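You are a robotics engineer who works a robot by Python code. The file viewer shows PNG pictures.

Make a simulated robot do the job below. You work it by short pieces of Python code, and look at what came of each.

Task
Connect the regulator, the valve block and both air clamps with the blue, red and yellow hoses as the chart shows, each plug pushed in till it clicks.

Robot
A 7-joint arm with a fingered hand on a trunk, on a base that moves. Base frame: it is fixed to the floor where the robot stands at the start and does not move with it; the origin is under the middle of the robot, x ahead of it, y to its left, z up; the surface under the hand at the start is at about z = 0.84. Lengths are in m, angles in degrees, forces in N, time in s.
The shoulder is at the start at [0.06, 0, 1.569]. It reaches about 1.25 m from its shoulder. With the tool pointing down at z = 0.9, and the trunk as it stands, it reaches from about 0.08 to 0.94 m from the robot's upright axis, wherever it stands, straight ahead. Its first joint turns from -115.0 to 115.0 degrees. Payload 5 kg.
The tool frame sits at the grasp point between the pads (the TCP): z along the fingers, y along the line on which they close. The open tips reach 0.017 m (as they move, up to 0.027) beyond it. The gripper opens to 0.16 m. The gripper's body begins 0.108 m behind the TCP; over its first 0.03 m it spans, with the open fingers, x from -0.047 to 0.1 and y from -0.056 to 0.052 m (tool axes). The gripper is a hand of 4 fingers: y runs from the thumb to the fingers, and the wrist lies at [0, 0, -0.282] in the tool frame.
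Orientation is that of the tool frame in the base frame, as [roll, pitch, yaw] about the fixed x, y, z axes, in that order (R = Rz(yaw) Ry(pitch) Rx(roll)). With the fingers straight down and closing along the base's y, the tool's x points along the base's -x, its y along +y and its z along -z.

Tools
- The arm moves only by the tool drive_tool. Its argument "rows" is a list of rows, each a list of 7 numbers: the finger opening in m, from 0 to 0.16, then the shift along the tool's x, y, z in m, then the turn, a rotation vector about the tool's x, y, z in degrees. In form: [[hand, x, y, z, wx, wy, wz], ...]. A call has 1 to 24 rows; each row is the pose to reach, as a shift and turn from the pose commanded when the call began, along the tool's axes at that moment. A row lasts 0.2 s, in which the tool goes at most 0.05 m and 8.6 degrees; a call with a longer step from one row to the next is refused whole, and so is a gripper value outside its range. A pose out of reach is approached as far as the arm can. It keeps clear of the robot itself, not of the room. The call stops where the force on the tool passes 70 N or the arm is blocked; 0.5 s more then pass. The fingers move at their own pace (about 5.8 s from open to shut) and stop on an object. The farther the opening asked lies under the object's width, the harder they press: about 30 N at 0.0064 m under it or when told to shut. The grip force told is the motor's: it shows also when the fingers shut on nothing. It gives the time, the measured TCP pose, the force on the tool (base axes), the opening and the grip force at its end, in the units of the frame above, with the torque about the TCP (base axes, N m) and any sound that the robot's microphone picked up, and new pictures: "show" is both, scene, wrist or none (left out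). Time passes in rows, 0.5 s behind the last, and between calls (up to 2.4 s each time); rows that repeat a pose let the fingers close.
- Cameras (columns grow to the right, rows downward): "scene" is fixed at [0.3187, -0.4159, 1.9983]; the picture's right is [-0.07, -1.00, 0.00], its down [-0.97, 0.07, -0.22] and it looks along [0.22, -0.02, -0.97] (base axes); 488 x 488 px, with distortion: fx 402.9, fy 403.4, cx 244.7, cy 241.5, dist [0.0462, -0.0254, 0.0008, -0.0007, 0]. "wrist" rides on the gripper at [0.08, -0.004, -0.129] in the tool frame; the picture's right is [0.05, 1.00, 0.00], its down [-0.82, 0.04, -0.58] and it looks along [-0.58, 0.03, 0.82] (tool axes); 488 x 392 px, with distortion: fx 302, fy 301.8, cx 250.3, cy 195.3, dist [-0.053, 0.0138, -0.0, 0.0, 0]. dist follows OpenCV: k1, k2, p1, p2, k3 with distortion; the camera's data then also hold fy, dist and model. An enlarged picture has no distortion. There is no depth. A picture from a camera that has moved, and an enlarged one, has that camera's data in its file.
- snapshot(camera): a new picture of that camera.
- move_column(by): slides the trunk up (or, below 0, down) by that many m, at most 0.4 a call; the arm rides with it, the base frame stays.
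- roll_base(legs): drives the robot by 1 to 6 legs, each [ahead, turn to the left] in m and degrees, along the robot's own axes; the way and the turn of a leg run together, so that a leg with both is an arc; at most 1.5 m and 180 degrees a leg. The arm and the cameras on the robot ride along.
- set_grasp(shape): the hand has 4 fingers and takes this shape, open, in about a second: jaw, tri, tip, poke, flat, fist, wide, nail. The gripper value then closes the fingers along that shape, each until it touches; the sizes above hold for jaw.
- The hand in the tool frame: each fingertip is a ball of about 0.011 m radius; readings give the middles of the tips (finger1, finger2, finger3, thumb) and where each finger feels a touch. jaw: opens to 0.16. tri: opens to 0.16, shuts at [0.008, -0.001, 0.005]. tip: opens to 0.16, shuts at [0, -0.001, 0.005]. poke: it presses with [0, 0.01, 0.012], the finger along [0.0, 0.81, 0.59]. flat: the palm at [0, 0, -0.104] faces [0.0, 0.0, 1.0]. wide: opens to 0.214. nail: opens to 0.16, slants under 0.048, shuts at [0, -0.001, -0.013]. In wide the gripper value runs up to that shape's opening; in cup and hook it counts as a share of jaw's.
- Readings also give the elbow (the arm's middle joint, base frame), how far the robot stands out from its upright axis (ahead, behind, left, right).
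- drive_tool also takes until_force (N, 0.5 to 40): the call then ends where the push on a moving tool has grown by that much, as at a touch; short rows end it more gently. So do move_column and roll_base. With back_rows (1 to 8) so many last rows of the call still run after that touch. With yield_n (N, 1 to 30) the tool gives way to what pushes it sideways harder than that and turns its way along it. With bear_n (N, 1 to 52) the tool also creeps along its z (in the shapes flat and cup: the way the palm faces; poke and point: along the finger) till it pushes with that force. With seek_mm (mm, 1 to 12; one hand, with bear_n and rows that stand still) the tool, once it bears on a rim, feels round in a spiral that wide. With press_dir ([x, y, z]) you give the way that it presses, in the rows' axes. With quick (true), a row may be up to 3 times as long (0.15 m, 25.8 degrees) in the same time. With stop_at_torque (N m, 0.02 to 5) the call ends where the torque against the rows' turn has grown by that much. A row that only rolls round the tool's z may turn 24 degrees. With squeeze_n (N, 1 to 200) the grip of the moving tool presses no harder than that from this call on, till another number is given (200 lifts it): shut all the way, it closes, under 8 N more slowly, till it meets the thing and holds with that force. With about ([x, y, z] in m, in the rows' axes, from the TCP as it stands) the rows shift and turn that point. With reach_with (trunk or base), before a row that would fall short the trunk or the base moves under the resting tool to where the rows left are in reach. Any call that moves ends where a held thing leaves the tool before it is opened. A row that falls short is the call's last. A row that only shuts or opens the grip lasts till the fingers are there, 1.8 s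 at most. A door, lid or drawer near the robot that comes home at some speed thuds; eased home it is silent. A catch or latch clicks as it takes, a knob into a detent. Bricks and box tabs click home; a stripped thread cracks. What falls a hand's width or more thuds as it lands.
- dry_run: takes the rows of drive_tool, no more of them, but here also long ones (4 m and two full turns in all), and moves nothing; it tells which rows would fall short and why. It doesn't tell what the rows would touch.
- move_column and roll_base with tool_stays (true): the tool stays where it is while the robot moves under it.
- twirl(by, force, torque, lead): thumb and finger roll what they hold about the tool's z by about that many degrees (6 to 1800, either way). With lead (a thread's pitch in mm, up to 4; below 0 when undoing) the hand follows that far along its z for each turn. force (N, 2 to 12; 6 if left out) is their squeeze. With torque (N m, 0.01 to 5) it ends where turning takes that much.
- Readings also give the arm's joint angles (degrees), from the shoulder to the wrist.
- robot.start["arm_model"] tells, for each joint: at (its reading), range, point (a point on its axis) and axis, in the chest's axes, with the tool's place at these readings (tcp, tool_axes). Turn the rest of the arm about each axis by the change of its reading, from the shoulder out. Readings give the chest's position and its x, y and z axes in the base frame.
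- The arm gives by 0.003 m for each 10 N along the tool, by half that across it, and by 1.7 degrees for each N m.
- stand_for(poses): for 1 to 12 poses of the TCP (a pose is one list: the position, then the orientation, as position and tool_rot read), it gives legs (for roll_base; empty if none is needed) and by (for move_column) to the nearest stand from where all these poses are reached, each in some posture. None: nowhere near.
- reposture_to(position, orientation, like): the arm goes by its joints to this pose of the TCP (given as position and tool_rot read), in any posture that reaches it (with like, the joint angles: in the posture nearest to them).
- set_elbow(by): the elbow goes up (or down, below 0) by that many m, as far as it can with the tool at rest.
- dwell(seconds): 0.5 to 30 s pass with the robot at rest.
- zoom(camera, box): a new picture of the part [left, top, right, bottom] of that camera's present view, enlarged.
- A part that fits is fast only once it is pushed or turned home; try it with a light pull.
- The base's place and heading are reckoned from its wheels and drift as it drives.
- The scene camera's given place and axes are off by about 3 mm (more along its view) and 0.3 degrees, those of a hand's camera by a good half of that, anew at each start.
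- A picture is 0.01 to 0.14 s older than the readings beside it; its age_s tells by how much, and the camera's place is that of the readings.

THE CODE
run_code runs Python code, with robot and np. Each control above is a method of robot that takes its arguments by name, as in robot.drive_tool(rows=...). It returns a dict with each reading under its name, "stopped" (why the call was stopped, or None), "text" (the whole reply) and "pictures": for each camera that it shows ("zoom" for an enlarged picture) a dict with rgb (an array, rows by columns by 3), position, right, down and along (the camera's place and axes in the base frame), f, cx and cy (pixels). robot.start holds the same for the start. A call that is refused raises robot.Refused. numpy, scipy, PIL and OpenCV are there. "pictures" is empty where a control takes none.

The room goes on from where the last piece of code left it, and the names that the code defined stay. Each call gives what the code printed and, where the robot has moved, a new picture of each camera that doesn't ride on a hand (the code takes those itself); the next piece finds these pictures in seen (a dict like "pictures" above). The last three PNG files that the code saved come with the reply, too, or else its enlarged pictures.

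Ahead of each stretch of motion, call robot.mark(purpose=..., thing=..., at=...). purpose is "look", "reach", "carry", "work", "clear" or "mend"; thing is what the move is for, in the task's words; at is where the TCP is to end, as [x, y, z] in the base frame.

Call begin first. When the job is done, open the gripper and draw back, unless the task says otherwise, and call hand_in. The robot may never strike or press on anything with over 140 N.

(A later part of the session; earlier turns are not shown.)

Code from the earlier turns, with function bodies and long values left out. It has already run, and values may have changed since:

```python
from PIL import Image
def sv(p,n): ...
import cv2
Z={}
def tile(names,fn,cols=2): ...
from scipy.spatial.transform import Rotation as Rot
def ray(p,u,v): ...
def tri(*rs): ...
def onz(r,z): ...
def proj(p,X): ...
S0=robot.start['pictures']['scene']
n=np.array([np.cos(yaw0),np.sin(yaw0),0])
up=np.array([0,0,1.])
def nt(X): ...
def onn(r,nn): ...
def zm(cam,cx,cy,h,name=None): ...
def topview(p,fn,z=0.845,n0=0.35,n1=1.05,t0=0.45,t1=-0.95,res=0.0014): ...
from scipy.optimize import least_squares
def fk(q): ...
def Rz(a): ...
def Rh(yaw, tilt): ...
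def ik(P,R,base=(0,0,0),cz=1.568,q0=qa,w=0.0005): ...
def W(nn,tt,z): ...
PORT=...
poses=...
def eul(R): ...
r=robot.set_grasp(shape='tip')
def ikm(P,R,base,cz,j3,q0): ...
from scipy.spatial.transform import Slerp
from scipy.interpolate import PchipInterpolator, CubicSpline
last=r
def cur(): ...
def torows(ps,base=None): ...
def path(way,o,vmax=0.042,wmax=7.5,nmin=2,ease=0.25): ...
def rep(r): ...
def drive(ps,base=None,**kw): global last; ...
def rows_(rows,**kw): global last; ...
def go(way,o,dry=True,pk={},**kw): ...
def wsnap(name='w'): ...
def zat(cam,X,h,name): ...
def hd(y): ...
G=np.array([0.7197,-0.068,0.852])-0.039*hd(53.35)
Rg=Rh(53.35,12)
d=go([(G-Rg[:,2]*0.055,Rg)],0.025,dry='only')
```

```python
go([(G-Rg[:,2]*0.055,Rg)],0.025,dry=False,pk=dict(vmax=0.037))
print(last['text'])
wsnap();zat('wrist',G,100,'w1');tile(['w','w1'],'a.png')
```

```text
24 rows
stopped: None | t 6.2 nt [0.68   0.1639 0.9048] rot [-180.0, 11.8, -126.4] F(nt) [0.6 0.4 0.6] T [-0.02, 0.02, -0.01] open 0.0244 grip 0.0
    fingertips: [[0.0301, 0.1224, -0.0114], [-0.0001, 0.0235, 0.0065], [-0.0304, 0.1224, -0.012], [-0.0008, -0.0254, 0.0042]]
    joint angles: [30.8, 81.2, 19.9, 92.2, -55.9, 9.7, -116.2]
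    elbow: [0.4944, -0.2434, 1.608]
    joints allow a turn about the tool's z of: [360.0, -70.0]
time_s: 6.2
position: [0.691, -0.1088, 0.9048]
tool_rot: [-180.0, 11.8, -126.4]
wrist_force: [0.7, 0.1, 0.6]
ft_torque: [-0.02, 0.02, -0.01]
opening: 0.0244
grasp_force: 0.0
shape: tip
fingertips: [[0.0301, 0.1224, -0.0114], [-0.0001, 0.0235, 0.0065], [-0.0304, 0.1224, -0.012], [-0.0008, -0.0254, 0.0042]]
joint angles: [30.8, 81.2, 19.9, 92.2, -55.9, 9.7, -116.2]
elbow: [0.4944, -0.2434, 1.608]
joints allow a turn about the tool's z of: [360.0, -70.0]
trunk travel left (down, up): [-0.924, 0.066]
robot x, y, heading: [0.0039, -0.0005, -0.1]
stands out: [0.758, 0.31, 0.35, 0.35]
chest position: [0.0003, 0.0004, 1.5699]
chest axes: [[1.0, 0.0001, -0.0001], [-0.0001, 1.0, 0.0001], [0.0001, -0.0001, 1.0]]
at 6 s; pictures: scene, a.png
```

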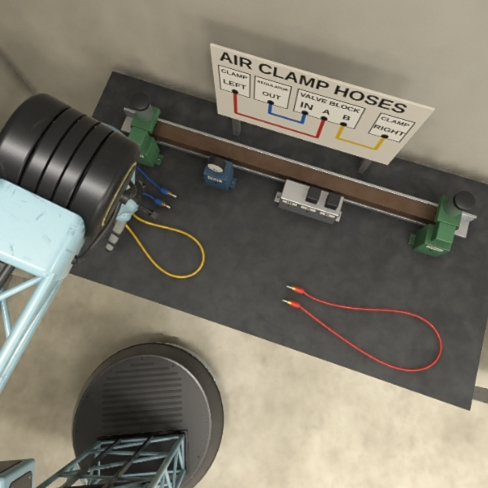

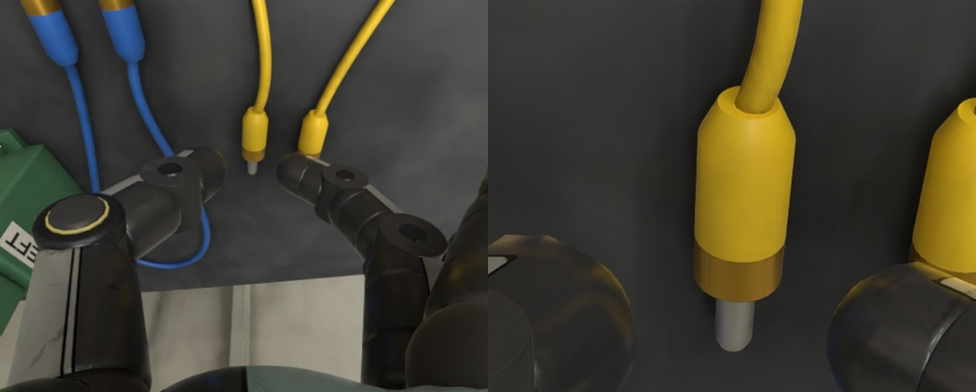

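```python
def totool(r):
    P,R=cur();return R.T@(r[0]-P),R.T@r[1]
def onx(r,x):
    o,d=totool(r);return o+d*(x-o[0])/d[0]
for nm,uv,x in [('DIP',(345,175),.012),('PIP',(413,233),.013),('tIP',(170,168),.014),('tMCP',(76,214),.016)]: print(nm,onx(ray(Z['w'],*uv),x))
P,R=cur();print('cam in tool',R.T@(Z['w']['position']-P),R.T@Z['w']['right'],R.T@Z['w']['down'],R.T@Z['w']['along'])
print('back',onz(ray(Z['w1'],748-488,99),.848),'tip',onz(ray(Z['w1'],733-488,342),.848))
print(tri(ray(Z['w1'],748-488,99),ray(Z['sy'],823-488,244)),tri(ray(Z['w1'],733-488,342),ray(Z['sy'],679-488,152)))
zm('wrist',255,140,75,'w2');zm('wrist',252,172,120,'w3');zm('wrist',40,200,150,'w4');zm('scene',128,222,70,'s3');tile(['w2','w3','w4','s3'],'a.png')
```

```text
DIP [ 0.012  0.043 -0.012]
PIP [ 0.013   0.057  -0.0514]
tIP [ 0.014  -0.0353 -0.0159]
tMCP [ 0.016  -0.0589 -0.0517]
cam in tool [ 0.0813 -0.0041 -0.1292] [ 0.0518  0.9986 -0.0018] [-0.815   0.0412 -0.5779] [-0.5771  0.0314  0.8162]
back [ 0.6854 -0.1114  0.848 ] tip [ 0.7163 -0.0685  0.848 ]
(array([ 0.6858, -0.1121,  0.8496]), array([0.0009, 0.0009])) (array([ 0.719 , -0.067 ,  0.8457]), array([0.0014, 0.0014]))
at 6 s; pictures: a.png
```

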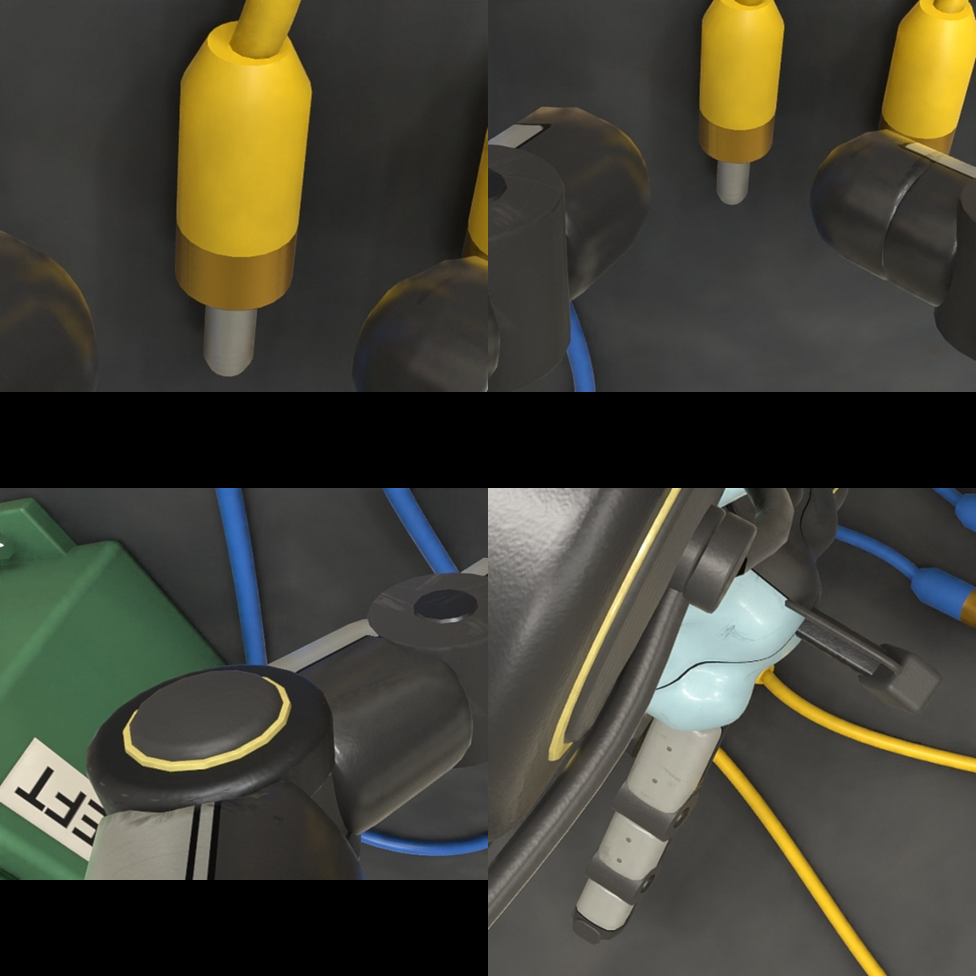

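```python
from scipy.ndimage import map_coordinates, gaussian_filter
SH=dict(r=0.008,rp=0.0035,Lp=0.016,ch=0.002,rt=0.0022,Lc=0.009,Lb=0.030,Le=0.037,re=0.005)
def axis_(yaw,pit): return np.array([np.cos(pit)*np.cos(yaw),np.cos(pit)*np.sin(yaw),np.sin(pit)])
def model_pts(C,a,cam,sh):
    v=cam-C;along=v@a;v=v-a*along;D=np.linalg.norm(v);e1=v/D;e2=np.cross(a,e1)
    X=[];T=[];tag=[]
    def line(s0,r0,s1,r1,k,tg):
        m=(r1-r0)/(s1-s0);c=(r0+m*(along-s0))/D
        if abs(c)>0.9: return
        for sg in(1,-1):
            e=e1*c+e2*sg*np.sqrt(1-c*c);A=C+a*s0+e*r0;B=C+a*s1+e*r1
            for u in np.linspace(0.08,0.92,k): X.append(A+(B-A)*u);T.append((B-A)/np.linalg.norm(B-A));tag.append(tg)
    def arc(s,r,a0,a1,k,tg):
        for th in np.radians(np.linspace(a0,a1,k)):
            X.append(C+a*s+r*(e1*np.cos(th)+e2*np.sin(th)));T.append(-e1*np.sin(th)+e2*np.cos(th));tag.append(tg)
    r=sh['r']
    line(-sh['Lb'],r,0,r,24,'body')
    hid=max(0,-along/D*np.sqrt(r*r-sh['rp']**2))
    line(min(hid,0.011),sh['rp'],sh['Lp']-sh['ch'],sh['rp'],10,'pin')
    arc(-sh['Lc'],r,-65,65,18,'collarback');arc(0,r,-70,70,18,'collarfront')
    arc(sh['Lp'],sh['rt'],-35,35,6,'tip')
    arc(-sh['Le'],sh['re'],100,135,4,'end');arc(-sh['Le'],sh['re'],-100,-135,4,'end');arc(-sh['Le'],sh['re'],-70,70,8,'endtop')
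    line(-sh['Le'],sh['re'],-sh['Lb'],r,7,'taper')
    return np.array(X),np.array(T),np.array(tag)
def find_edges(p,uv,nr,rng,sig=0.8):
    im=np.stack([gaussian_filter(p['rgb'][...,c].astype(float),sig) for c in range(3)])
    ss=np.arange(-rng,rng+0.01,0.25);Q=uv[:,None,:]+ss[None,:,None]*nr[:,None,:]
    val=np.stack([map_coordinates(im[c],[Q[...,1],Q[...,0]],order=3,mode='nearest') for c in range(3)])
    g=np.linalg.norm(np.gradient(val,0.25,axis=2),axis=0)
    k=(g*np.exp(-0.5*(ss/rng)**2)).argmax(1);i=np.arange(len(uv));H,Wd=p['rgb'].shape[:2]
    E=Q[i,k];ok=(g[i,k]>4)&(k>0)&(k<len(ss)-1)&(E[:,0]>2)&(E[:,0]<Wd-3)&(E[:,1]>2)&(E[:,1]<H-3)
    return E,ok
def fitplug(p,C,yaw,pit=0.,flat=False,free=(),rngs=(16,10,6,3,2),fn='fit.png',skip=(),mask=None,zc=None,sh=None):
    sh=dict(sh or SH);x=np.r_[np.array(C)*1000,yaw,pit,[sh[k]*1000 for k in free]];cam=np.array(p['position'])
    def un(x):
        s=dict(sh);s.update({k:x[5+i]/1000 for i,k in enumerate(free)})
        return x[:3]/1000,axis_(*np.radians(x[3:5])),s
    for rng in rngs:
        C,a,s=un(x);X,T,tag=model_pts(C,a,cam,s);uv=proj(p,X).T;tt=proj(p,X+T*1e-4).T-uv;tt/=np.linalg.norm(tt,axis=1)[:,None];nr=np.c_[-tt[:,1],tt[:,0]]
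        E,ok=find_edges(p,uv,nr,rng);ok&=~np.isin(tag,list(skip))
        if mask: ok&=mask(X,uv)
        x0=x.copy()
        def f(dx):
            x=x0+dx;C,a,s=un(x);X,_,_=model_pts(C,a,cam,s)
            if len(X)!=len(E): X=np.r_[X,X][:len(E)]
            e=((proj(p,X).T-E)*nr).sum(1)[ok]
            if flat: e=np.r_[e,np.repeat([(x[2]-(zc or 0.84+s['r'])*1000)*30,x[4]*10],20)]
            return np.r_[e,dx*0.02]
        sol=least_squares(f,np.zeros(len(x)),loss='cauchy',f_scale=max(0.5,rng/4),diff_step=None);x=x0+sol.x
    C,a,s=un(x);X,_,_=model_pts(C,a,cam,s);uv=proj(p,X).T
    im=cv2.resize(p['rgb'],None,fx=2,fy=2,interpolation=cv2.INTER_CUBIC)
    for q,k in zip(uv,ok): cv2.circle(im,(int(round(q[0]*2+.5)),int(round(q[1]*2+.5))),1,(0,255,0) if k else (255,0,255),-1)
    if fn: Image.fromarray(im).save(fn)
    e=sol.fun[:ok.sum()]
    print('fit C',C,'nt',nt(C),'yaw %.2f pitch %.2f'%(x[3],x[4]),'med|e| %.2f'%np.median(abs(e)),'inl',(abs(e)<1).sum(),'/',len(e),{k:round(s[k]*1000,2) for k in free})
    return C,x[3],x[4],s
C,yw,pt,s=fitplug(Z['w2'],np.array([0.7163,-0.0685,.848])-0.016*hd(54.2),54.2,flat=True,free=('r','rp','Lp','Lc','Lb','Le','re'),fn='a.png')
_=fitplug(Z['sr'],np.array([0.4424,-0.5434,.848])-0.016*hd(66.6),66.6,flat=True,free=('r','rp','Lp','Lc','Lb','Le','re'),fn='b.png',rngs=(6,4,3,2),skip=('end',))
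_=fitplug(Z['sy'],np.array([0.7197,-0.068,.848])-0.016*hd(53.4),53.4,flat=True,free=('r','rp','Lp','Lc','Lb','Le','re'),fn=None,rngs=(6,4,3,2))
```

```text
fit C [ 0.7063 -0.0825  0.8481] nt [0.6841 0.1941 0.8481] yaw 53.88 pitch -0.00 med|e| 0.01 inl 129 / 134 {'r': np.float64(8.07), 'rp': np.float64(3.6), 'Lp': np.float64(17.53), 'Lc': np.float64(9.04), 'Lb': np.float64(29.21), 'Le': np.float64(35.88), 're': np.float64(4.68)}
fit C [ 0.4368 -0.559   0.848 ] nt [ 0.6175 -0.3493  0.848 ] yaw 67.53 pitch 0.00 med|e| 0.01 inl 132 / 132 {'r': np.float64(7.98), 'rp': np.float64(3.52), 'Lp': np.float64(16.93), 'Lc': np.float64(9.05), 'Lb': np.float64(28.98), 'Le': np.float64(34.96), 're': np.float64(4.95)}
fit C [ 0.7094 -0.0824  0.848 ] nt [0.6869 0.1953 0.848 ] yaw 53.62 pitch -0.00 med|e| 0.03 inl 136 / 139 {'r': np.float64(7.99), 'rp': np.float64(3.56), 'Lp': np.float64(17.25), 'Lc': np.float64(8.92), 'Lb': np.float64(29.04), 'Le': np.float64(35.16), 're': np.float64(4.98)}
at 6 s; pictures: a.png, b.png
```

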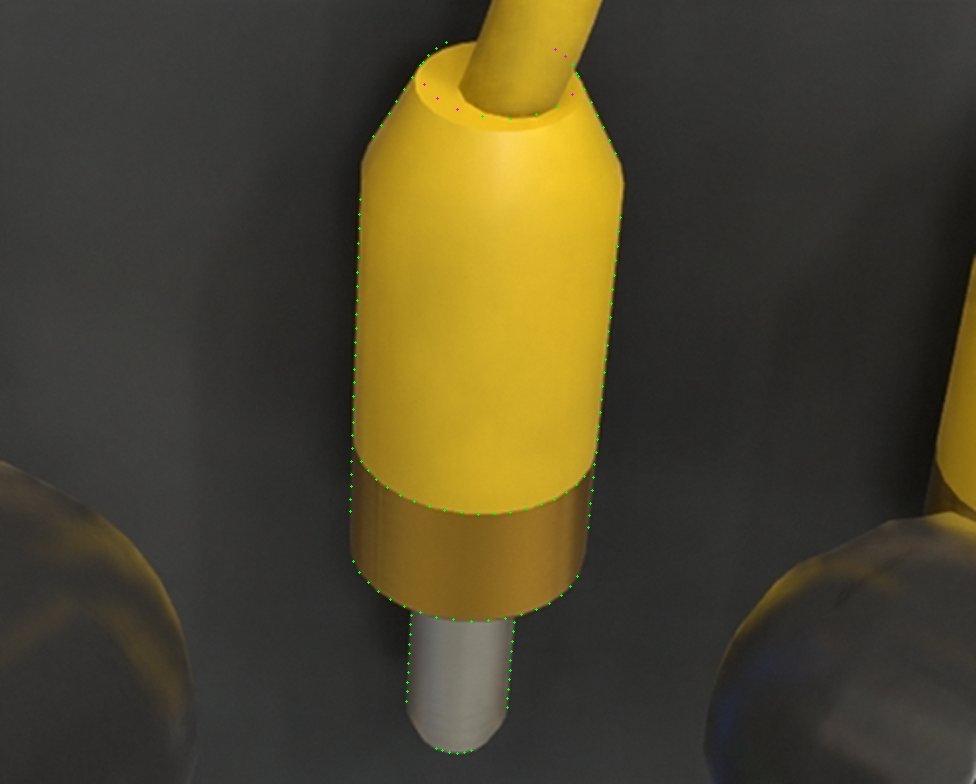

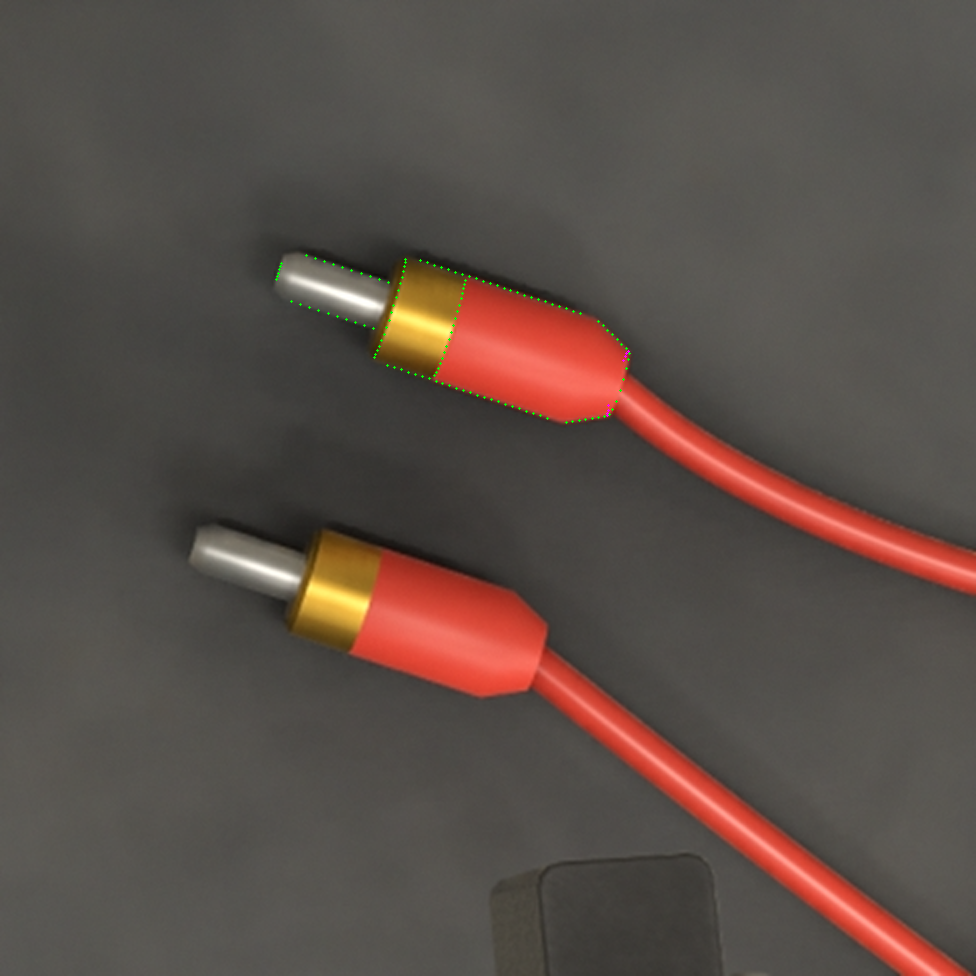

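```python
SH.update(r=0.008,rp=0.0035,Lp=0.017,Lc=0.009,Lb=0.029,Le=0.035,re=0.005)
def find_edges(p,uv,nr,rng,sig=0.8):
    im=np.stack([gaussian_filter(p['rgb'][...,c].astype(float),sig) for c in range(3)])
    ss=np.arange(-rng,rng+0.01,0.1);Q=uv[:,None,:]+ss[None,:,None]*nr[:,None,:]
    val=np.stack([map_coordinates(im[c],[Q[...,1],Q[...,0]],order=3,mode='nearest') for c in range(3)])
    g=np.linalg.norm(np.gradient(val,0.1,axis=2),axis=0)
    lm=np.zeros_like(g,bool);lm[:,1:-1]=(g[:,1:-1]>g[:,:-2])&(g[:,1:-1]>=g[:,2:])
    sc=lm*np.sqrt(g)*np.exp(-0.7*(ss/rng)**2);k=sc.argmax(1);i=np.arange(len(uv));H,Wd=p['rgb'].shape[:2]
    E=Q[i,k];ok=(g[i,k]>3)&lm[i,k]&(E[:,0]>2)&(E[:,0]<Wd-3)&(E[:,1]>2)&(E[:,1]<H-3)
    return E,ok
C,yw,pt,s=fitplug(Z['w2'],C,53.9,flat=True,rngs=(6,4,3,2),fn=None)
_=fitplug(Z['w2'],C,53.9,rngs=(6,4,3,2),fn='a.png')
_=fitplug(Z['w2'],C,53.9,flat=True,rngs=(6,4,3,2),free=('r','rp','rt','Lc','Lb','Le','re'),fn=None)
_=fitplug(Z['sr'],[0.4368,-0.559,0.848],67.5,flat=True,free=('r','rp','Lp','Lc','Lb','Le','re'),fn=None,rngs=(4,3,2),skip=('end',))
_=fitplug(Z['wr'],onz(ray(Z['wr'],806-488,682-392),.848)-0.017*hd(67.5),67.5,flat=True,free=('r','rp','Lp','Lc','Lb','Le','re'),fn=None,rngs=(6,4,3,2),skip=('end',))
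def balls(p,fn):
    P,R=cur();im=cv2.resize(np.clip(p['rgb']*2.0,0,255).astype(np.uint8),None,fx=2,fy=2,interpolation=cv2.INTER_CUBIC)
    for k,rr in((1,.011),(3,.013)):
        c=P+R@np.array(last['fingertips'][k]);v=c-p['position'];D=np.linalg.norm(v);v/=D;e1=np.cross(v,up);e1/=np.linalg.norm(e1);e2=np.cross(v,e1)
        for th in np.linspace(0,6.28,60):
            q=proj(p,c+rr/np.sqrt(1-(rr/D)**2)*(e1*np.cos(th)+e2*np.sin(th)));cv2.circle(im,(int(q[0]*2+1),int(q[1]*2+1)),1,(0,255,0),-1)
    Image.fromarray(im).save(fn)
balls(Z['w3'],'b.png')
```

```text
fit C [ 0.7064 -0.0824  0.848 ] nt [0.6842 0.1941 0.848 ] yaw 53.66 pitch 0.00 med|e| 0.54 inl 100 / 132 {}
fit C [ 0.7057 -0.0834  0.8494] nt [0.6839 0.193  0.8494] yaw 53.89 pitch -0.12 med|e| 0.16 inl 129 / 137 {}
fit C [ 0.7063 -0.0825  0.8481] nt [0.6841 0.1941 0.8481] yaw 53.88 pitch -0.00 med|e| 0.09 inl 135 / 137 {'r': np.float64(8.07), 'rp': np.float64(3.6), 'rt': np.float64(2.73), 'Lc': np.float64(9.04), 'Lb': np.float64(29.16), 'Le': np.float64(35.2), 're': np.float64(5.04)}
fit C [ 0.4368 -0.559   0.848 ] nt [ 0.6175 -0.3493  0.848 ] yaw 67.56 pitch 0.00 med|e| 0.09 inl 130 / 130 {'r': np.float64(7.98), 'rp': np.float64(3.54), 'Lp': np.float64(16.93), 'Lc': np.float64(9.05), 'Lb': np.float64(28.94), 'Le': np.float64(34.95), 're': np.float64(4.98)}
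fit C [ 0.4352 -0.5584  0.8481] nt [ 0.6158 -0.3494  0.8481] yaw 67.75 pitch 0.00 med|e| 0.08 inl 131 / 132 {'r': np.float64(8.05), 'rp': np.float64(3.6), 'Lp': np.float64(17.09), 'Lc': np.float64(9.09), 'Lb': np.float64(29.05), 'Le': np.float64(35.22), 're': np.float64(5.0)}
at 6 s; pictures: a.png, b.png
```

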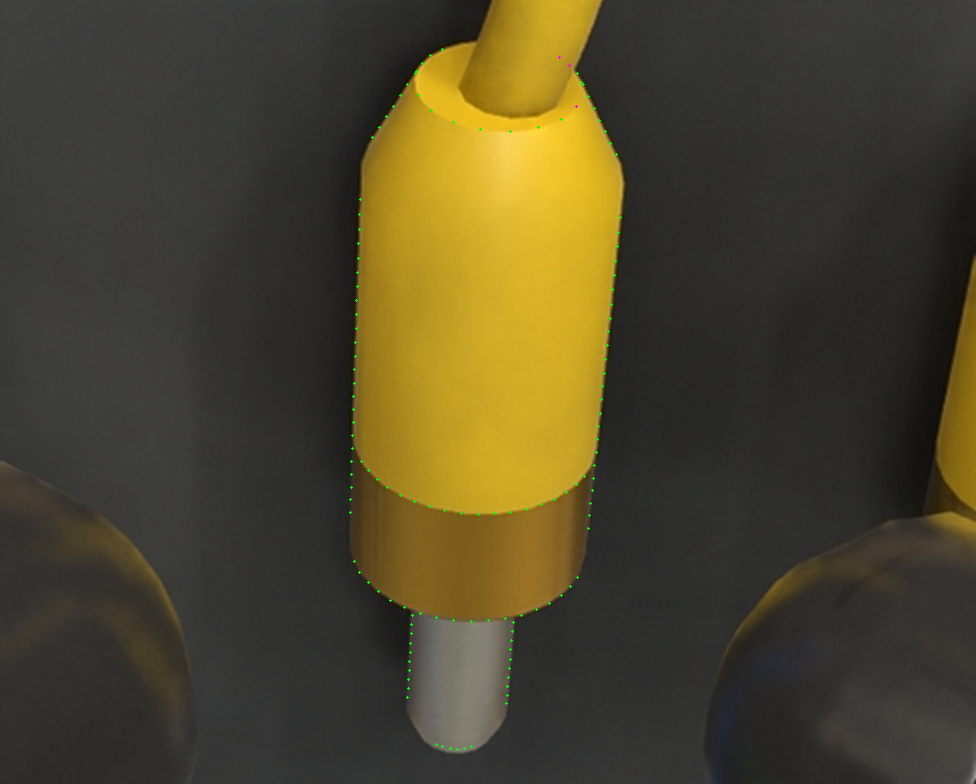

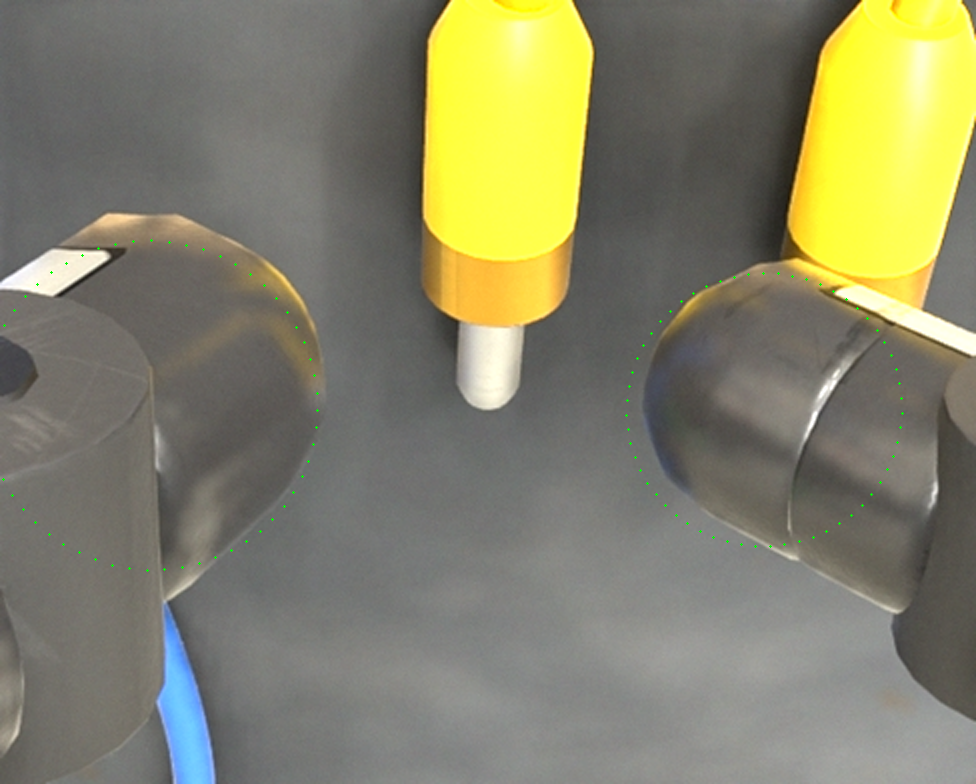

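```python
SH.update(rt=0.0025,rp=0.00354)
def pickpose(C,yaw,tilt,s=0.020,lat=0.,z=0.857):
    R=Rh(yaw,tilt);P=np.array(C)-hd(yaw)*(s-0.0007+0.0055*np.sin(np.radians(tilt)))+R[:,1]*(lat-0.001);P[2]=z
    return P,R
C=np.array([0.7057,-0.0834,0.8494]);yw=53.9
robot.mark(purpose='reach',thing='yellow hose, first plug',at=[float(x) for x in pickpose(C,yw,12,lat=-0.007)[0]])
go([pickpose(C,yw,12,lat=-0.003,z=0.874)],0.025,dry=False,pk=dict(vmax=0.014))
drive([(*pickpose(C,yw,12,lat=l,z=z),0.025) for l,z in[(-.0032,.869),(-.0036,.864),(-.0052,.861),(-.0066,.8585),(-.007,.857),(-.007,.856)]],until_force=3)
wsnap();zm('wrist',252,175,130,'w1');tile(['w','w1'],'a.png')
```

```text
4 rows
stopped: None | t 7.4 nt [0.682  0.1714 0.8744] rot [-179.8, 11.9, -126.4] F(nt) [-0.1 -0.   0.1] T [-0.01, -0.02, -0.02] open 0.0244 grip 0.2
    fingertips: [[0.0301, 0.1224, -0.0114], [-0.0001, 0.0235, 0.0065], [-0.0304, 0.1224, -0.012], [-0.0008, -0.0254, 0.0042]]
    joint angles: [29.7, 84.6, 19.5, 88.6, -56.1, 9.0, -116.1]
    elbow: [0.5055, -0.2366, 1.5765]
    joints allow a turn about the tool's z of: [360.0, -70.0]
stopped: stopped in row 5: the force on the tool changed by as much as was asked; the commanded pose now lies on the row's line, as far along as the tool got | t 8.9 nt [0.685  0.1731 0.8588] rot [180.0, 12.3, -125.9] F(nt) [-0.   0.1  0.4] T [-0.02, -0.02, 0.01] open 0.0241 grip 0.0
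    fingertips: [[0.0301, 0.1224, -0.0114], [-0.0001, 0.0235, 0.0065], [-0.0304, 0.1224, -0.012], [-0.0002, -0.0254, 0.0045]]
    touch: [-, -, -, [0.0079, -0.0279, 0.0188]]
    joint angles: [30.8, 86.7, 20.9, 86.5, -56.7, 10.1, -117.7]
    elbow: [0.5, -0.2401, 1.5572]
    joints allow a turn about the tool's z of: [360.0, -70.0]
    stopped in row 5: the force on the tool changed by as much as was asked; the commanded pose now lies on the row's line, as far along as the tool got
at 9 s; pictures: scene, a.png
```

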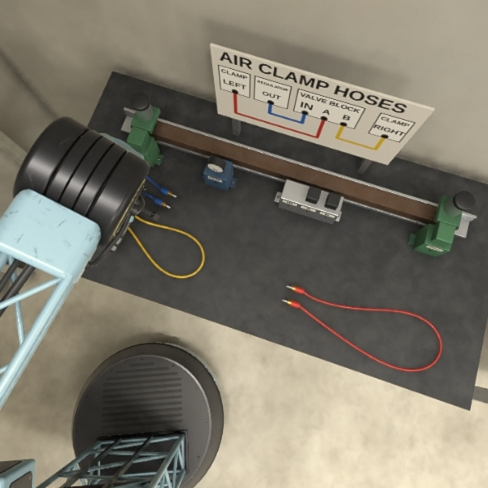

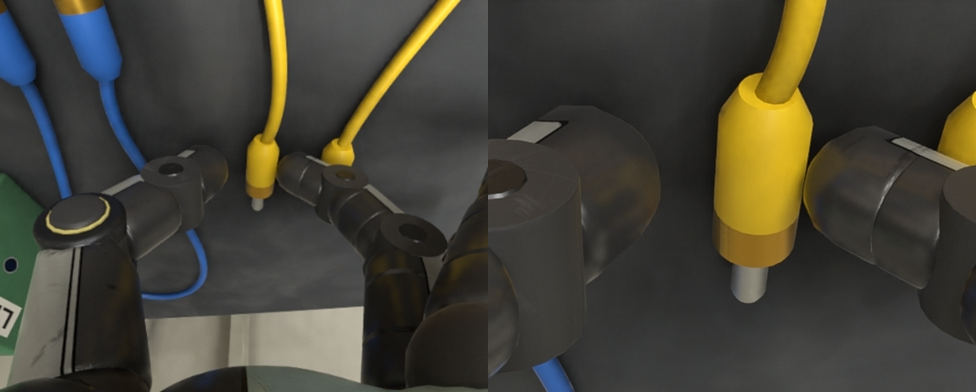

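```python
_=fitplug(Z['w1'],C,yw,fn=None,skip=('endtop',))
rows_([[0.008,0,0.001,-0.0003,0,0,0],[0.008,0,0.002,-0.0003,0,0,0],[0.008,0,0.002,-0.0003,0,0,0],[0.008,0,0.002,-0.0003,0,0,0]],squeeze_n=28)
IH=dict(c=np.array([-0.020,0.001,0.0125]),a=Rh(0,12).T@np.array([1.,0,0]))
def inhand(fn='a.png',rngs=(24,16,10,6,3,2),skip=(),mask=None,upd=True):
    P,R=cur();wsnap();C=P+R@IH['c'];a=R@IH['a'];zat('wrist',C-0.008*a,100,'wp')
    def mk(X,uv):
        s=(X-C)@a;m=np.ones(len(X),bool)
        return m&(mask(X,uv) if mask else True)
    C,y,p,_=fitplug(Z['wp'],C,np.degrees(np.arctan2(a[1],a[0])),np.degrees(np.arcsin(a[2])),fn=fn,rngs=rngs,skip=skip,mask=mk)
    a=axis_(*np.radians([y,p]))
    if upd: IH['c']=R.T@(C-P);IH['a']=R.T@a
    print('in hand c',R.T@(C-P),'a',R.T@a,'tip nt',nt(C+a*.017));return C,a
inhand()
```

```text
fit C [ 0.7063 -0.083   0.8484] nt [0.6843 0.1936 0.8484] yaw 54.04 pitch 0.03 med|e| 0.15 inl 129 / 130 {}
stopped: None | t 10.2 nt [0.684  0.1727 0.86  ] rot [179.9, 12.3, -125.9] F(nt) [0.  0.  0.3] T [0.02, -0.01, -0.01] open 0.0115 grip 18.0
    mean force: [0.16, 0.05, -0.1]
    fingertips: [[0.0303, 0.113, -0.0062], [0.0002, 0.0126, 0.0048], [-0.0298, 0.1133, -0.0064], [0.0, -0.0161, 0.0032]]
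    touch: [-, [0.0015, 0.0058, 0.0075], -, [0.0018, -0.0065, 0.0072]]
    joint angles: [30.8, 86.7, 20.8, 86.7, -56.7, 10.0, -117.7]
    elbow: [0.5, -0.2401, 1.5572]
    joints allow a turn about the tool's z of: [360.0, -70.0]
fit C [ 0.7247 -0.0661  0.8381] nt [0.6948 0.2162 0.8381] yaw 43.13 pitch 16.06 med|e| 0.59 inl 16 / 22 {}
in hand c [-0.0392 -0.0005  0.0309] a [-0.9807 -0.1827 -0.0696] tip nt [0.7016 0.2311 0.8428]
at 10 s; pictures: scene, a.png
```

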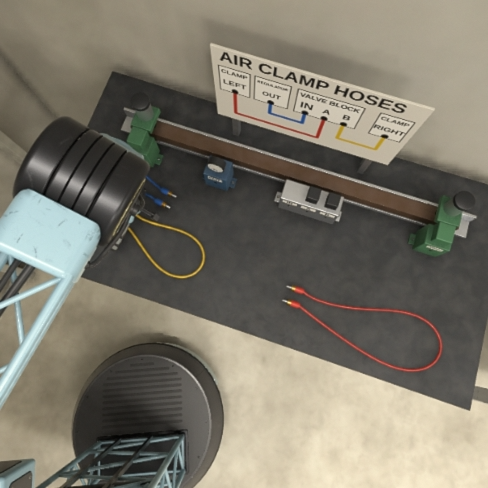

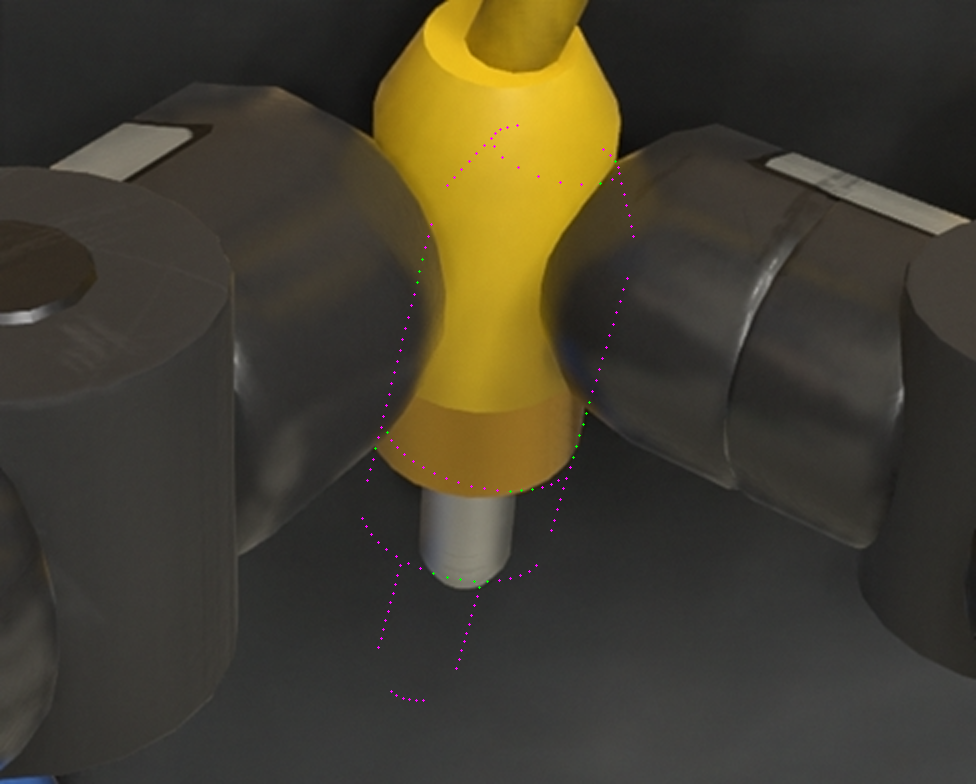

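```python
def ballmask(p,margin=0.0015):
    P,R=cur();cs=[(P+R@(np.array(last['fingertips'][k])+np.array([0.0007,0.001,0.0004])),rr) for k,rr in((1,.011),(3,.013))]
    def m(X,uv):
        d=X-p['position'];d/=np.linalg.norm(d,axis=1)[:,None];ok=np.ones(len(X),bool)
        for c,rr in cs: ok&=np.linalg.norm(np.cross(d,c-p['position']),axis=1)>rr+margin
        return ok
    return m
def inhand(fn='a.png',rngs=(16,10,6,3,2),skip=(),upd=True,px=None,smax=1,h=95):
    P,R=cur();wsnap();C=P+R@IH['c'];a=R@IH['a'];p=zm('wrist',253,178,h,'wp')
    if px is not None:   # back centre and pin tip pixels
        B=C-0.035*a;T=C+0.016*a;o,d=ray(p,*px[0]);B=o+d*((B-o)@d);o,d=ray(p,*px[1]);T=o+d*((T-o)@d);a=(T-B)/np.linalg.norm(T-B);C=B+(T-B)*35/51
    bm=ballmask(p);C0=C.copy();a0=a.copy()
    C,y,pi,_=fitplug(p,C,np.degrees(np.arctan2(a[1],a[0])),np.degrees(np.arcsin(a[2])),fn=fn,rngs=rngs,skip=skip,mask=lambda X,uv:bm(X,uv)&((X-C0)@a0<smax))
    a=axis_(*np.radians([y,pi]))
    if upd: IH['c']=R.T@(C-P);IH['a']=R.T@a
    c=R.T@(C-P);at=R.T@a
    print('in hand c',c,'a',at,'axis at x=0',c-at*c[0]/at[0],'tip nt',nt(C+a*.017));return C,a
P,R=cur();IH=dict(c=R.T@(np.array([0.7063,-0.083,0.8484])-P),a=R.T@hd(54));IH['c'][1]=0.0005
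inhand()
print(robot.dwell.__doc__)
```

```text
fit C [ 0.7098 -0.0855  0.8485] nt [0.6884 0.1926 0.8485] yaw 53.77 pitch -0.06 med|e| 0.19 inl 77 / 77 {}
in hand c [-0.0175  0.0002  0.0156] a [-0.9768 -0.006   0.214 ] axis at x=0 [0.     0.0004 0.0117] tip nt [0.6925 0.2092 0.8485]
None
at 10 s; pictures: a.png
```

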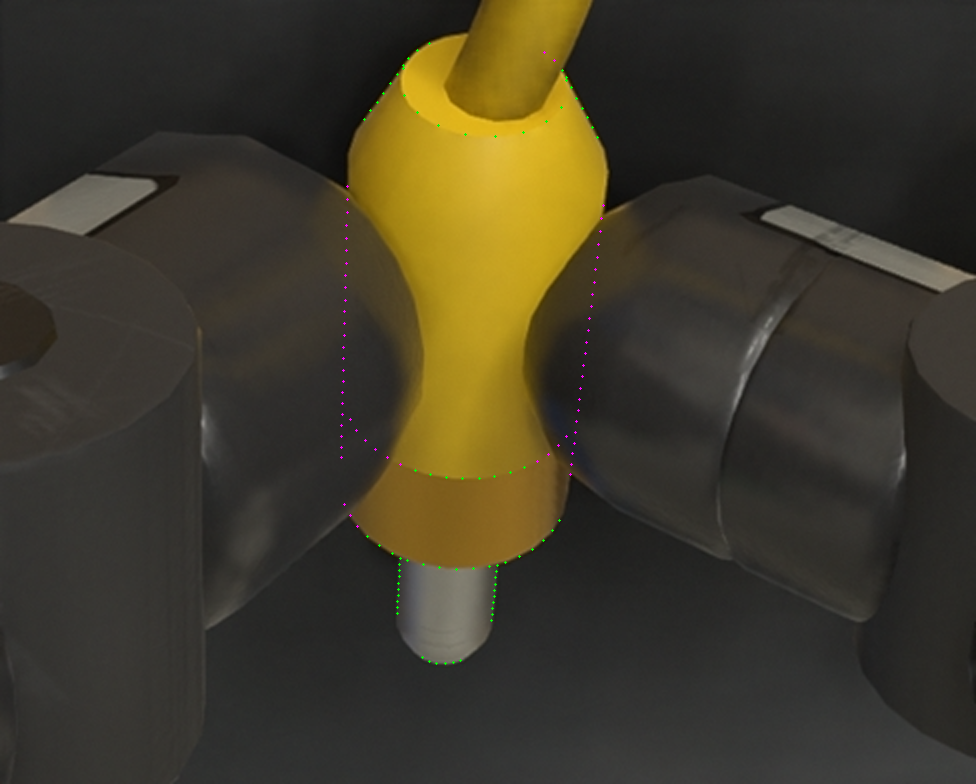

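```python
C=np.array([0.7098,-0.0855,0.8485]);yw=53.8
Pg,Rg=pickpose(C,yw,0,s=0.020,z=0.859)
robot.mark(purpose='mend',thing='yellow hose, first plug: deeper pinch',at=[float(x) for x in Pg])
P,R=cur()
drive([(P,R,0.016),(P,R,0.016)]+path([(Pg,Rg)],0.016,nmin=3))
rows_([[0.016,0,0,0,0,0,0]]*3,bear_n=6)
wsnap();zm('wrist',253,178,95,'w1');tile(['w','w1'],'a.png')
_=fitplug(Z['w1'],C,yw,fn=None,mask=ballmask(Z['w1']))
```

```text
stopped: None | t 12.2 nt [0.6838 0.1733 0.8595] rot [179.7, 0.1, -126.5] F(nt) [ 0.1 -0.8 -0.9] T [0.03, -0.01, 0.01] open 0.0169 grip 0.0
    fingertips: [[0.0303, 0.113, -0.0062], [-0.0004, 0.0149, 0.0047], [-0.0298, 0.1133, -0.0064], [-0.0009, -0.0191, 0.0029]]
    touch: [-, [0.0001, 0.0062, 0.0089], -, [0.0, -0.0077, 0.0085]]
    joint angles: [21.3, 85.5, 15.9, 83.1, -53.8, 19.6, -111.3]
    elbow: [0.5304, -0.1689, 1.5694]
    joints allow a turn about the tool's z of: [360.0, -70.0]
stopped: None | t 13.0 nt [0.6851 0.1727 0.8585] rot [179.8, 0.0, -126.4] F(nt) [ 1.  -0.2  5.1] T [-0.01, 0.01, -0.02] open 0.0149 grip 0.0
    mean force: [0.02, 0.0, 3.18]
    fingertips: [[0.0303, 0.113, -0.0062], [0.0004, 0.0157, 0.0044], [-0.0298, 0.1133, -0.0064], [0.0004, -0.0181, 0.003]]
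    touch: [-, [0.0003, 0.0072, 0.0086], -, [0.0009, -0.015, 0.0137]]
    joint angles: [21.2, 85.7, 15.9, 82.8, -53.9, 19.6, -111.3]
    elbow: [0.5295, -0.1727, 1.566]
    joints allow a turn about the tool's z of: [360.0, -70.0]
fit C [ 0.7087 -0.0869  0.8498] nt [0.688  0.1909 0.8498] yaw 53.79 pitch 0.15 med|e| 0.11 inl 92 / 94 {}
at 13 s; pictures: scene, a.png
```

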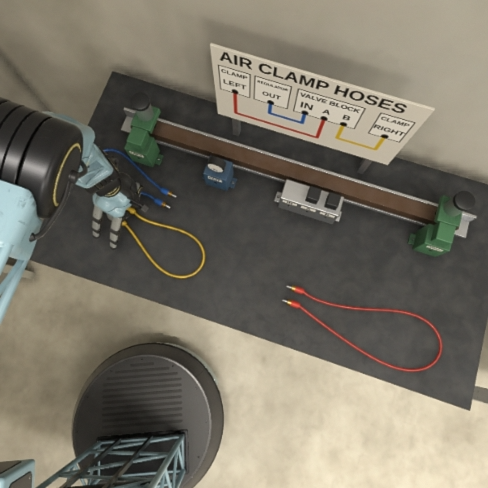

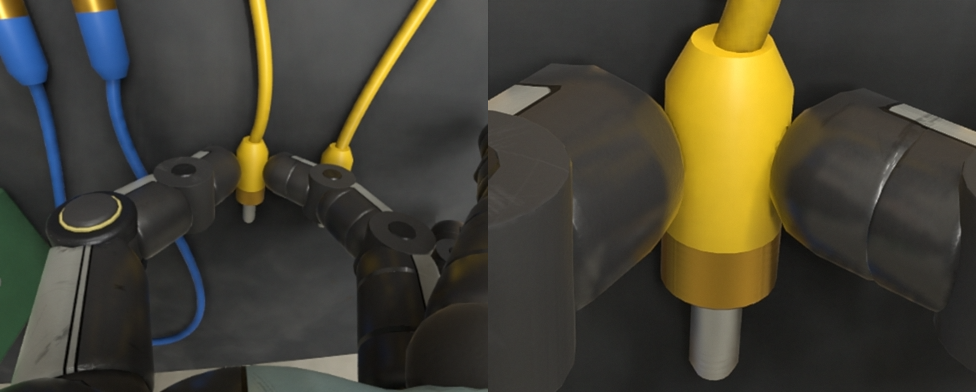

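```python
rows_([[0.0,0,0,0,0,0,0]]*2,bear_n=6,squeeze_n=28)
P,R=cur();IH=dict(c=R.T@(np.array([0.7087,-0.0869,0.8498])-P),a=R.T@hd(53.8));IH['c'][1]=0.0005
inhand()
```

```text
stopped: None | t 13.8 nt [0.6849 0.1726 0.8584] rot [179.8, 0.0, -126.4] F(nt) [-0.4  0.4  4.6] T [0.01, -0.01, -0.04] open 0.014 grip 5.2
    mean force: [-0.15, -0.1, 5.04]
    fingertips: [[0.03, 0.118, -0.0085], [-0.0004, 0.0154, 0.0052], [-0.03, 0.1179, -0.0082], [0.0004, -0.0181, 0.003]]
    touch: [-, [0.0007, 0.0069, 0.0078], -, [0.0003, -0.0105, 0.0099]]
    joint angles: [21.2, 85.6, 15.8, 82.9, -53.9, 19.5, -111.2]
    elbow: [0.5295, -0.1727, 1.566]
    joints allow a turn about the tool's z of: [360.0, -70.0]
fit C [ 0.7086 -0.0869  0.8498] nt [0.688  0.1909 0.8498] yaw 53.81 pitch 0.13 med|e| 0.19 inl 89 / 92 {}
in hand c [-0.0184  0.0014  0.0086] a [-1.      0.0037 -0.0023] axis at x=0 [0.     0.0013 0.0086] tip nt [0.692  0.2074 0.8499]
at 14 s; pictures: scene, a.png
```

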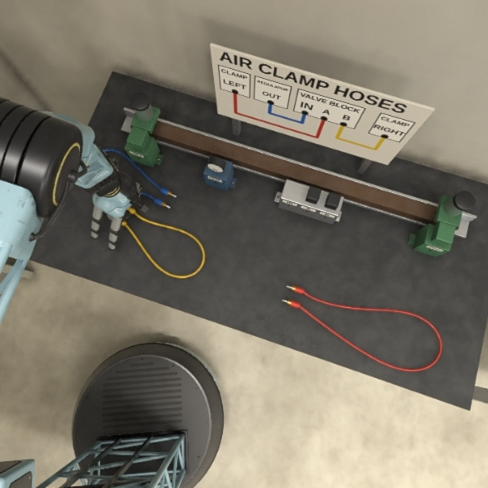

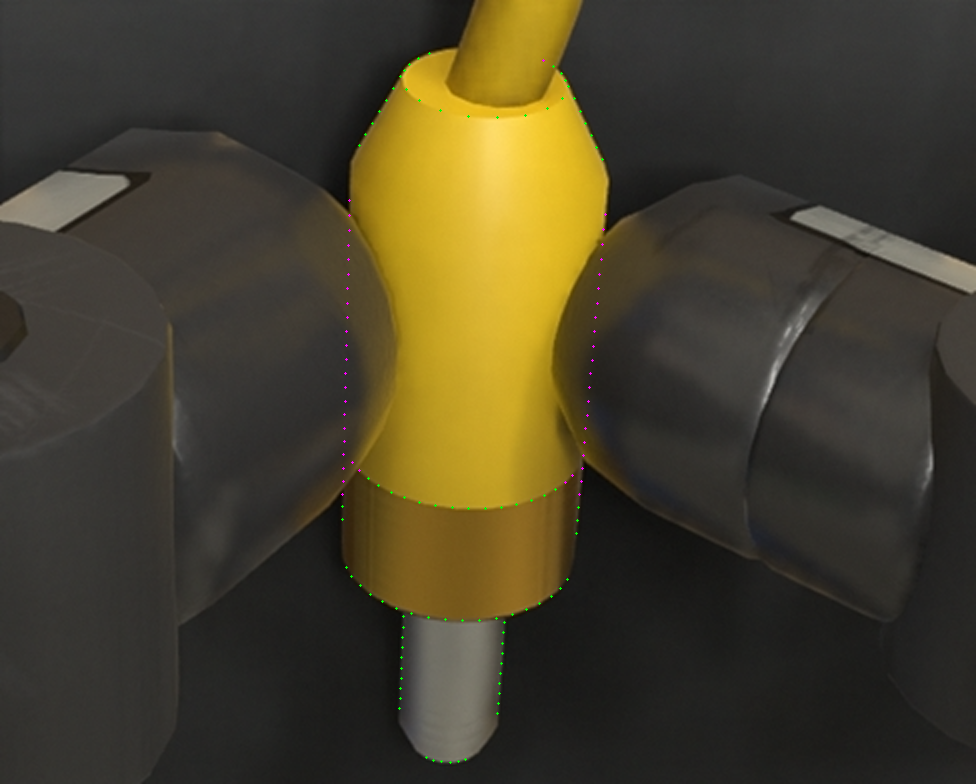

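```python
robot.mark(purpose='carry',thing='yellow hose, first plug to the right clamp',at=[float(x) for x in PORT['R']-0.06*n+0.009*up])
rows_([[0,0,0,0,0,0,0]]*2+[[0,0,0,-z,0,0,0] for z in(0.003,0.009,0.017,0.025)])
inhand()
```

```text
stopped: None | t 15.5 nt [0.6854 0.1727 0.8809] rot [179.7, -0.1, -126.4] F(nt) [-0.8 -0.2 -0.3] T [0.0, 0.03, -0.02] open 0.0128 grip 5.4
    fingertips: [[0.03, 0.118, -0.0085], [-0.0004, 0.0154, 0.0052], [-0.03, 0.1179, -0.0082], [0.0, -0.0165, 0.0032]]
    touch: [-, [0.0001, 0.0075, 0.0083], -, [0.0, -0.0072, 0.0082]]
    joint angles: [21.4, 83.1, 16.0, 85.4, -53.7, 19.8, -111.0]
    elbow: [0.5286, -0.1719, 1.5873]
    joints allow a turn about the tool's z of: [360.0, -70.0]
fit C [ 0.7092 -0.0879  0.8704] nt [0.6888 0.1901 0.8704] yaw 53.84 pitch 0.43 med|e| 0.12 inl 83 / 86 {}
in hand c [-0.0178  0.0008  0.0105] a [-0.9999  0.0042 -0.0092] axis at x=0 [0.     0.0007 0.0106] tip nt [0.6928 0.2067 0.8705]
at 15 s; pictures: scene, a.png
```

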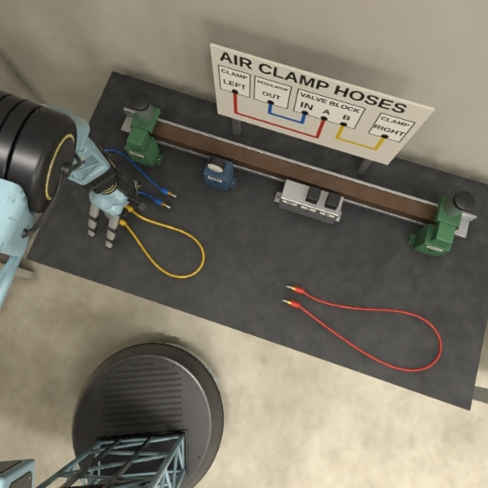

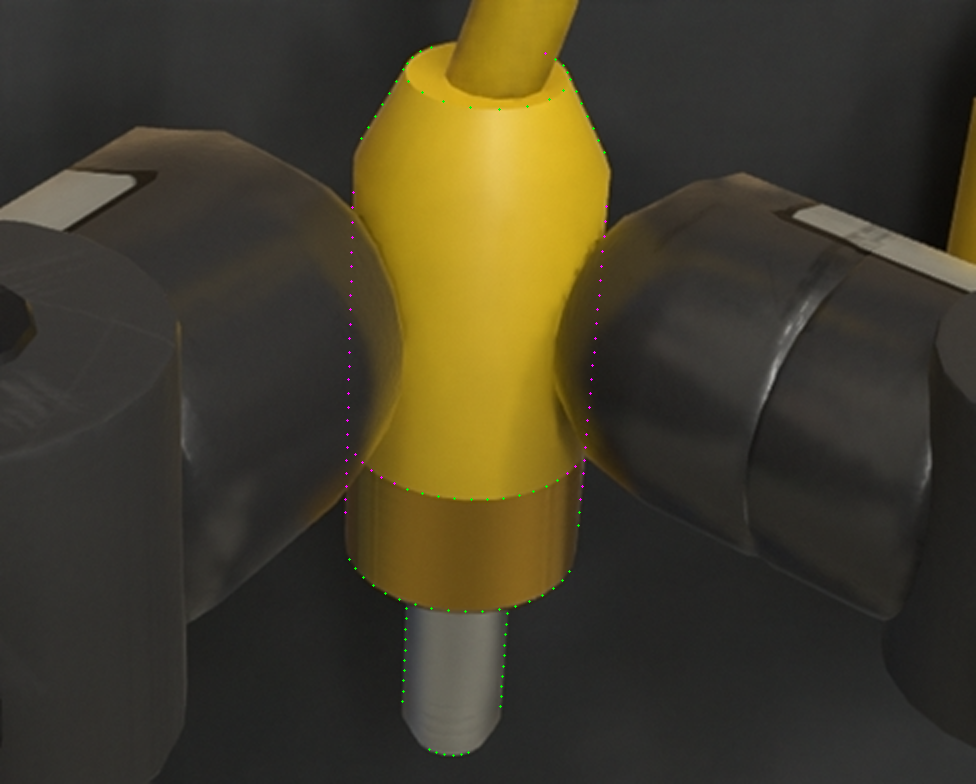

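```python
go([(W(0.685,0.06,0.925),Rh(35,0)),(W(0.70,-0.15,0.93),Rh(-5,0)),(W(0.745,-0.40,0.915),Rh(-22.5,0))],0.0,pk=dict(vmax=0.034),squeeze_n=12)
inhand()
```

```text
24 rows
dry: every row is in reach
fingertips at the last pose, as now bent (base frame): [[0.552, -0.534, 0.924], [0.541, -0.64, 0.91], [0.608, -0.557, 0.924], [0.528, -0.67, 0.912]]
stopped: None | t 20.8 nt [ 0.7457 -0.4004  0.9137] rot [-179.8, 0.1, 157.8] F(nt) [0.8 1.3 0.1] T [-0.02, 0.02, 0.01] open 0.0124 grip 4.9
    fingertips: [[0.03, 0.118, -0.0085], [-0.0004, 0.0154, 0.0052], [-0.0301, 0.1125, -0.0047], [0.0, -0.0165, 0.0032]]
    touch: [-, [-0.0003, 0.0077, 0.0077], -, [-0.0003, -0.0085, 0.0083]]
    joint angles: [63.2, 89.6, 18.8, 55.8, -31.1, 38.6, -105.7]
    elbow: [0.2962, -0.4406, 1.532]
    joints allow a turn about the tool's z of: [320.0, -80.0]
fit C [ 0.5522 -0.6619  0.9043] nt [ 0.7635 -0.4002  0.9043] yaw -23.18 pitch 0.95 med|e| 0.16 inl 84 / 87 {}
in hand c [-0.0178  0.0002  0.0094] a [-0.9997 -0.0171 -0.0148] axis at x=0 [0.     0.0005 0.0097] tip nt [ 0.7805 -0.4004  0.9046]
at 21 s; pictures: scene, a.png
```

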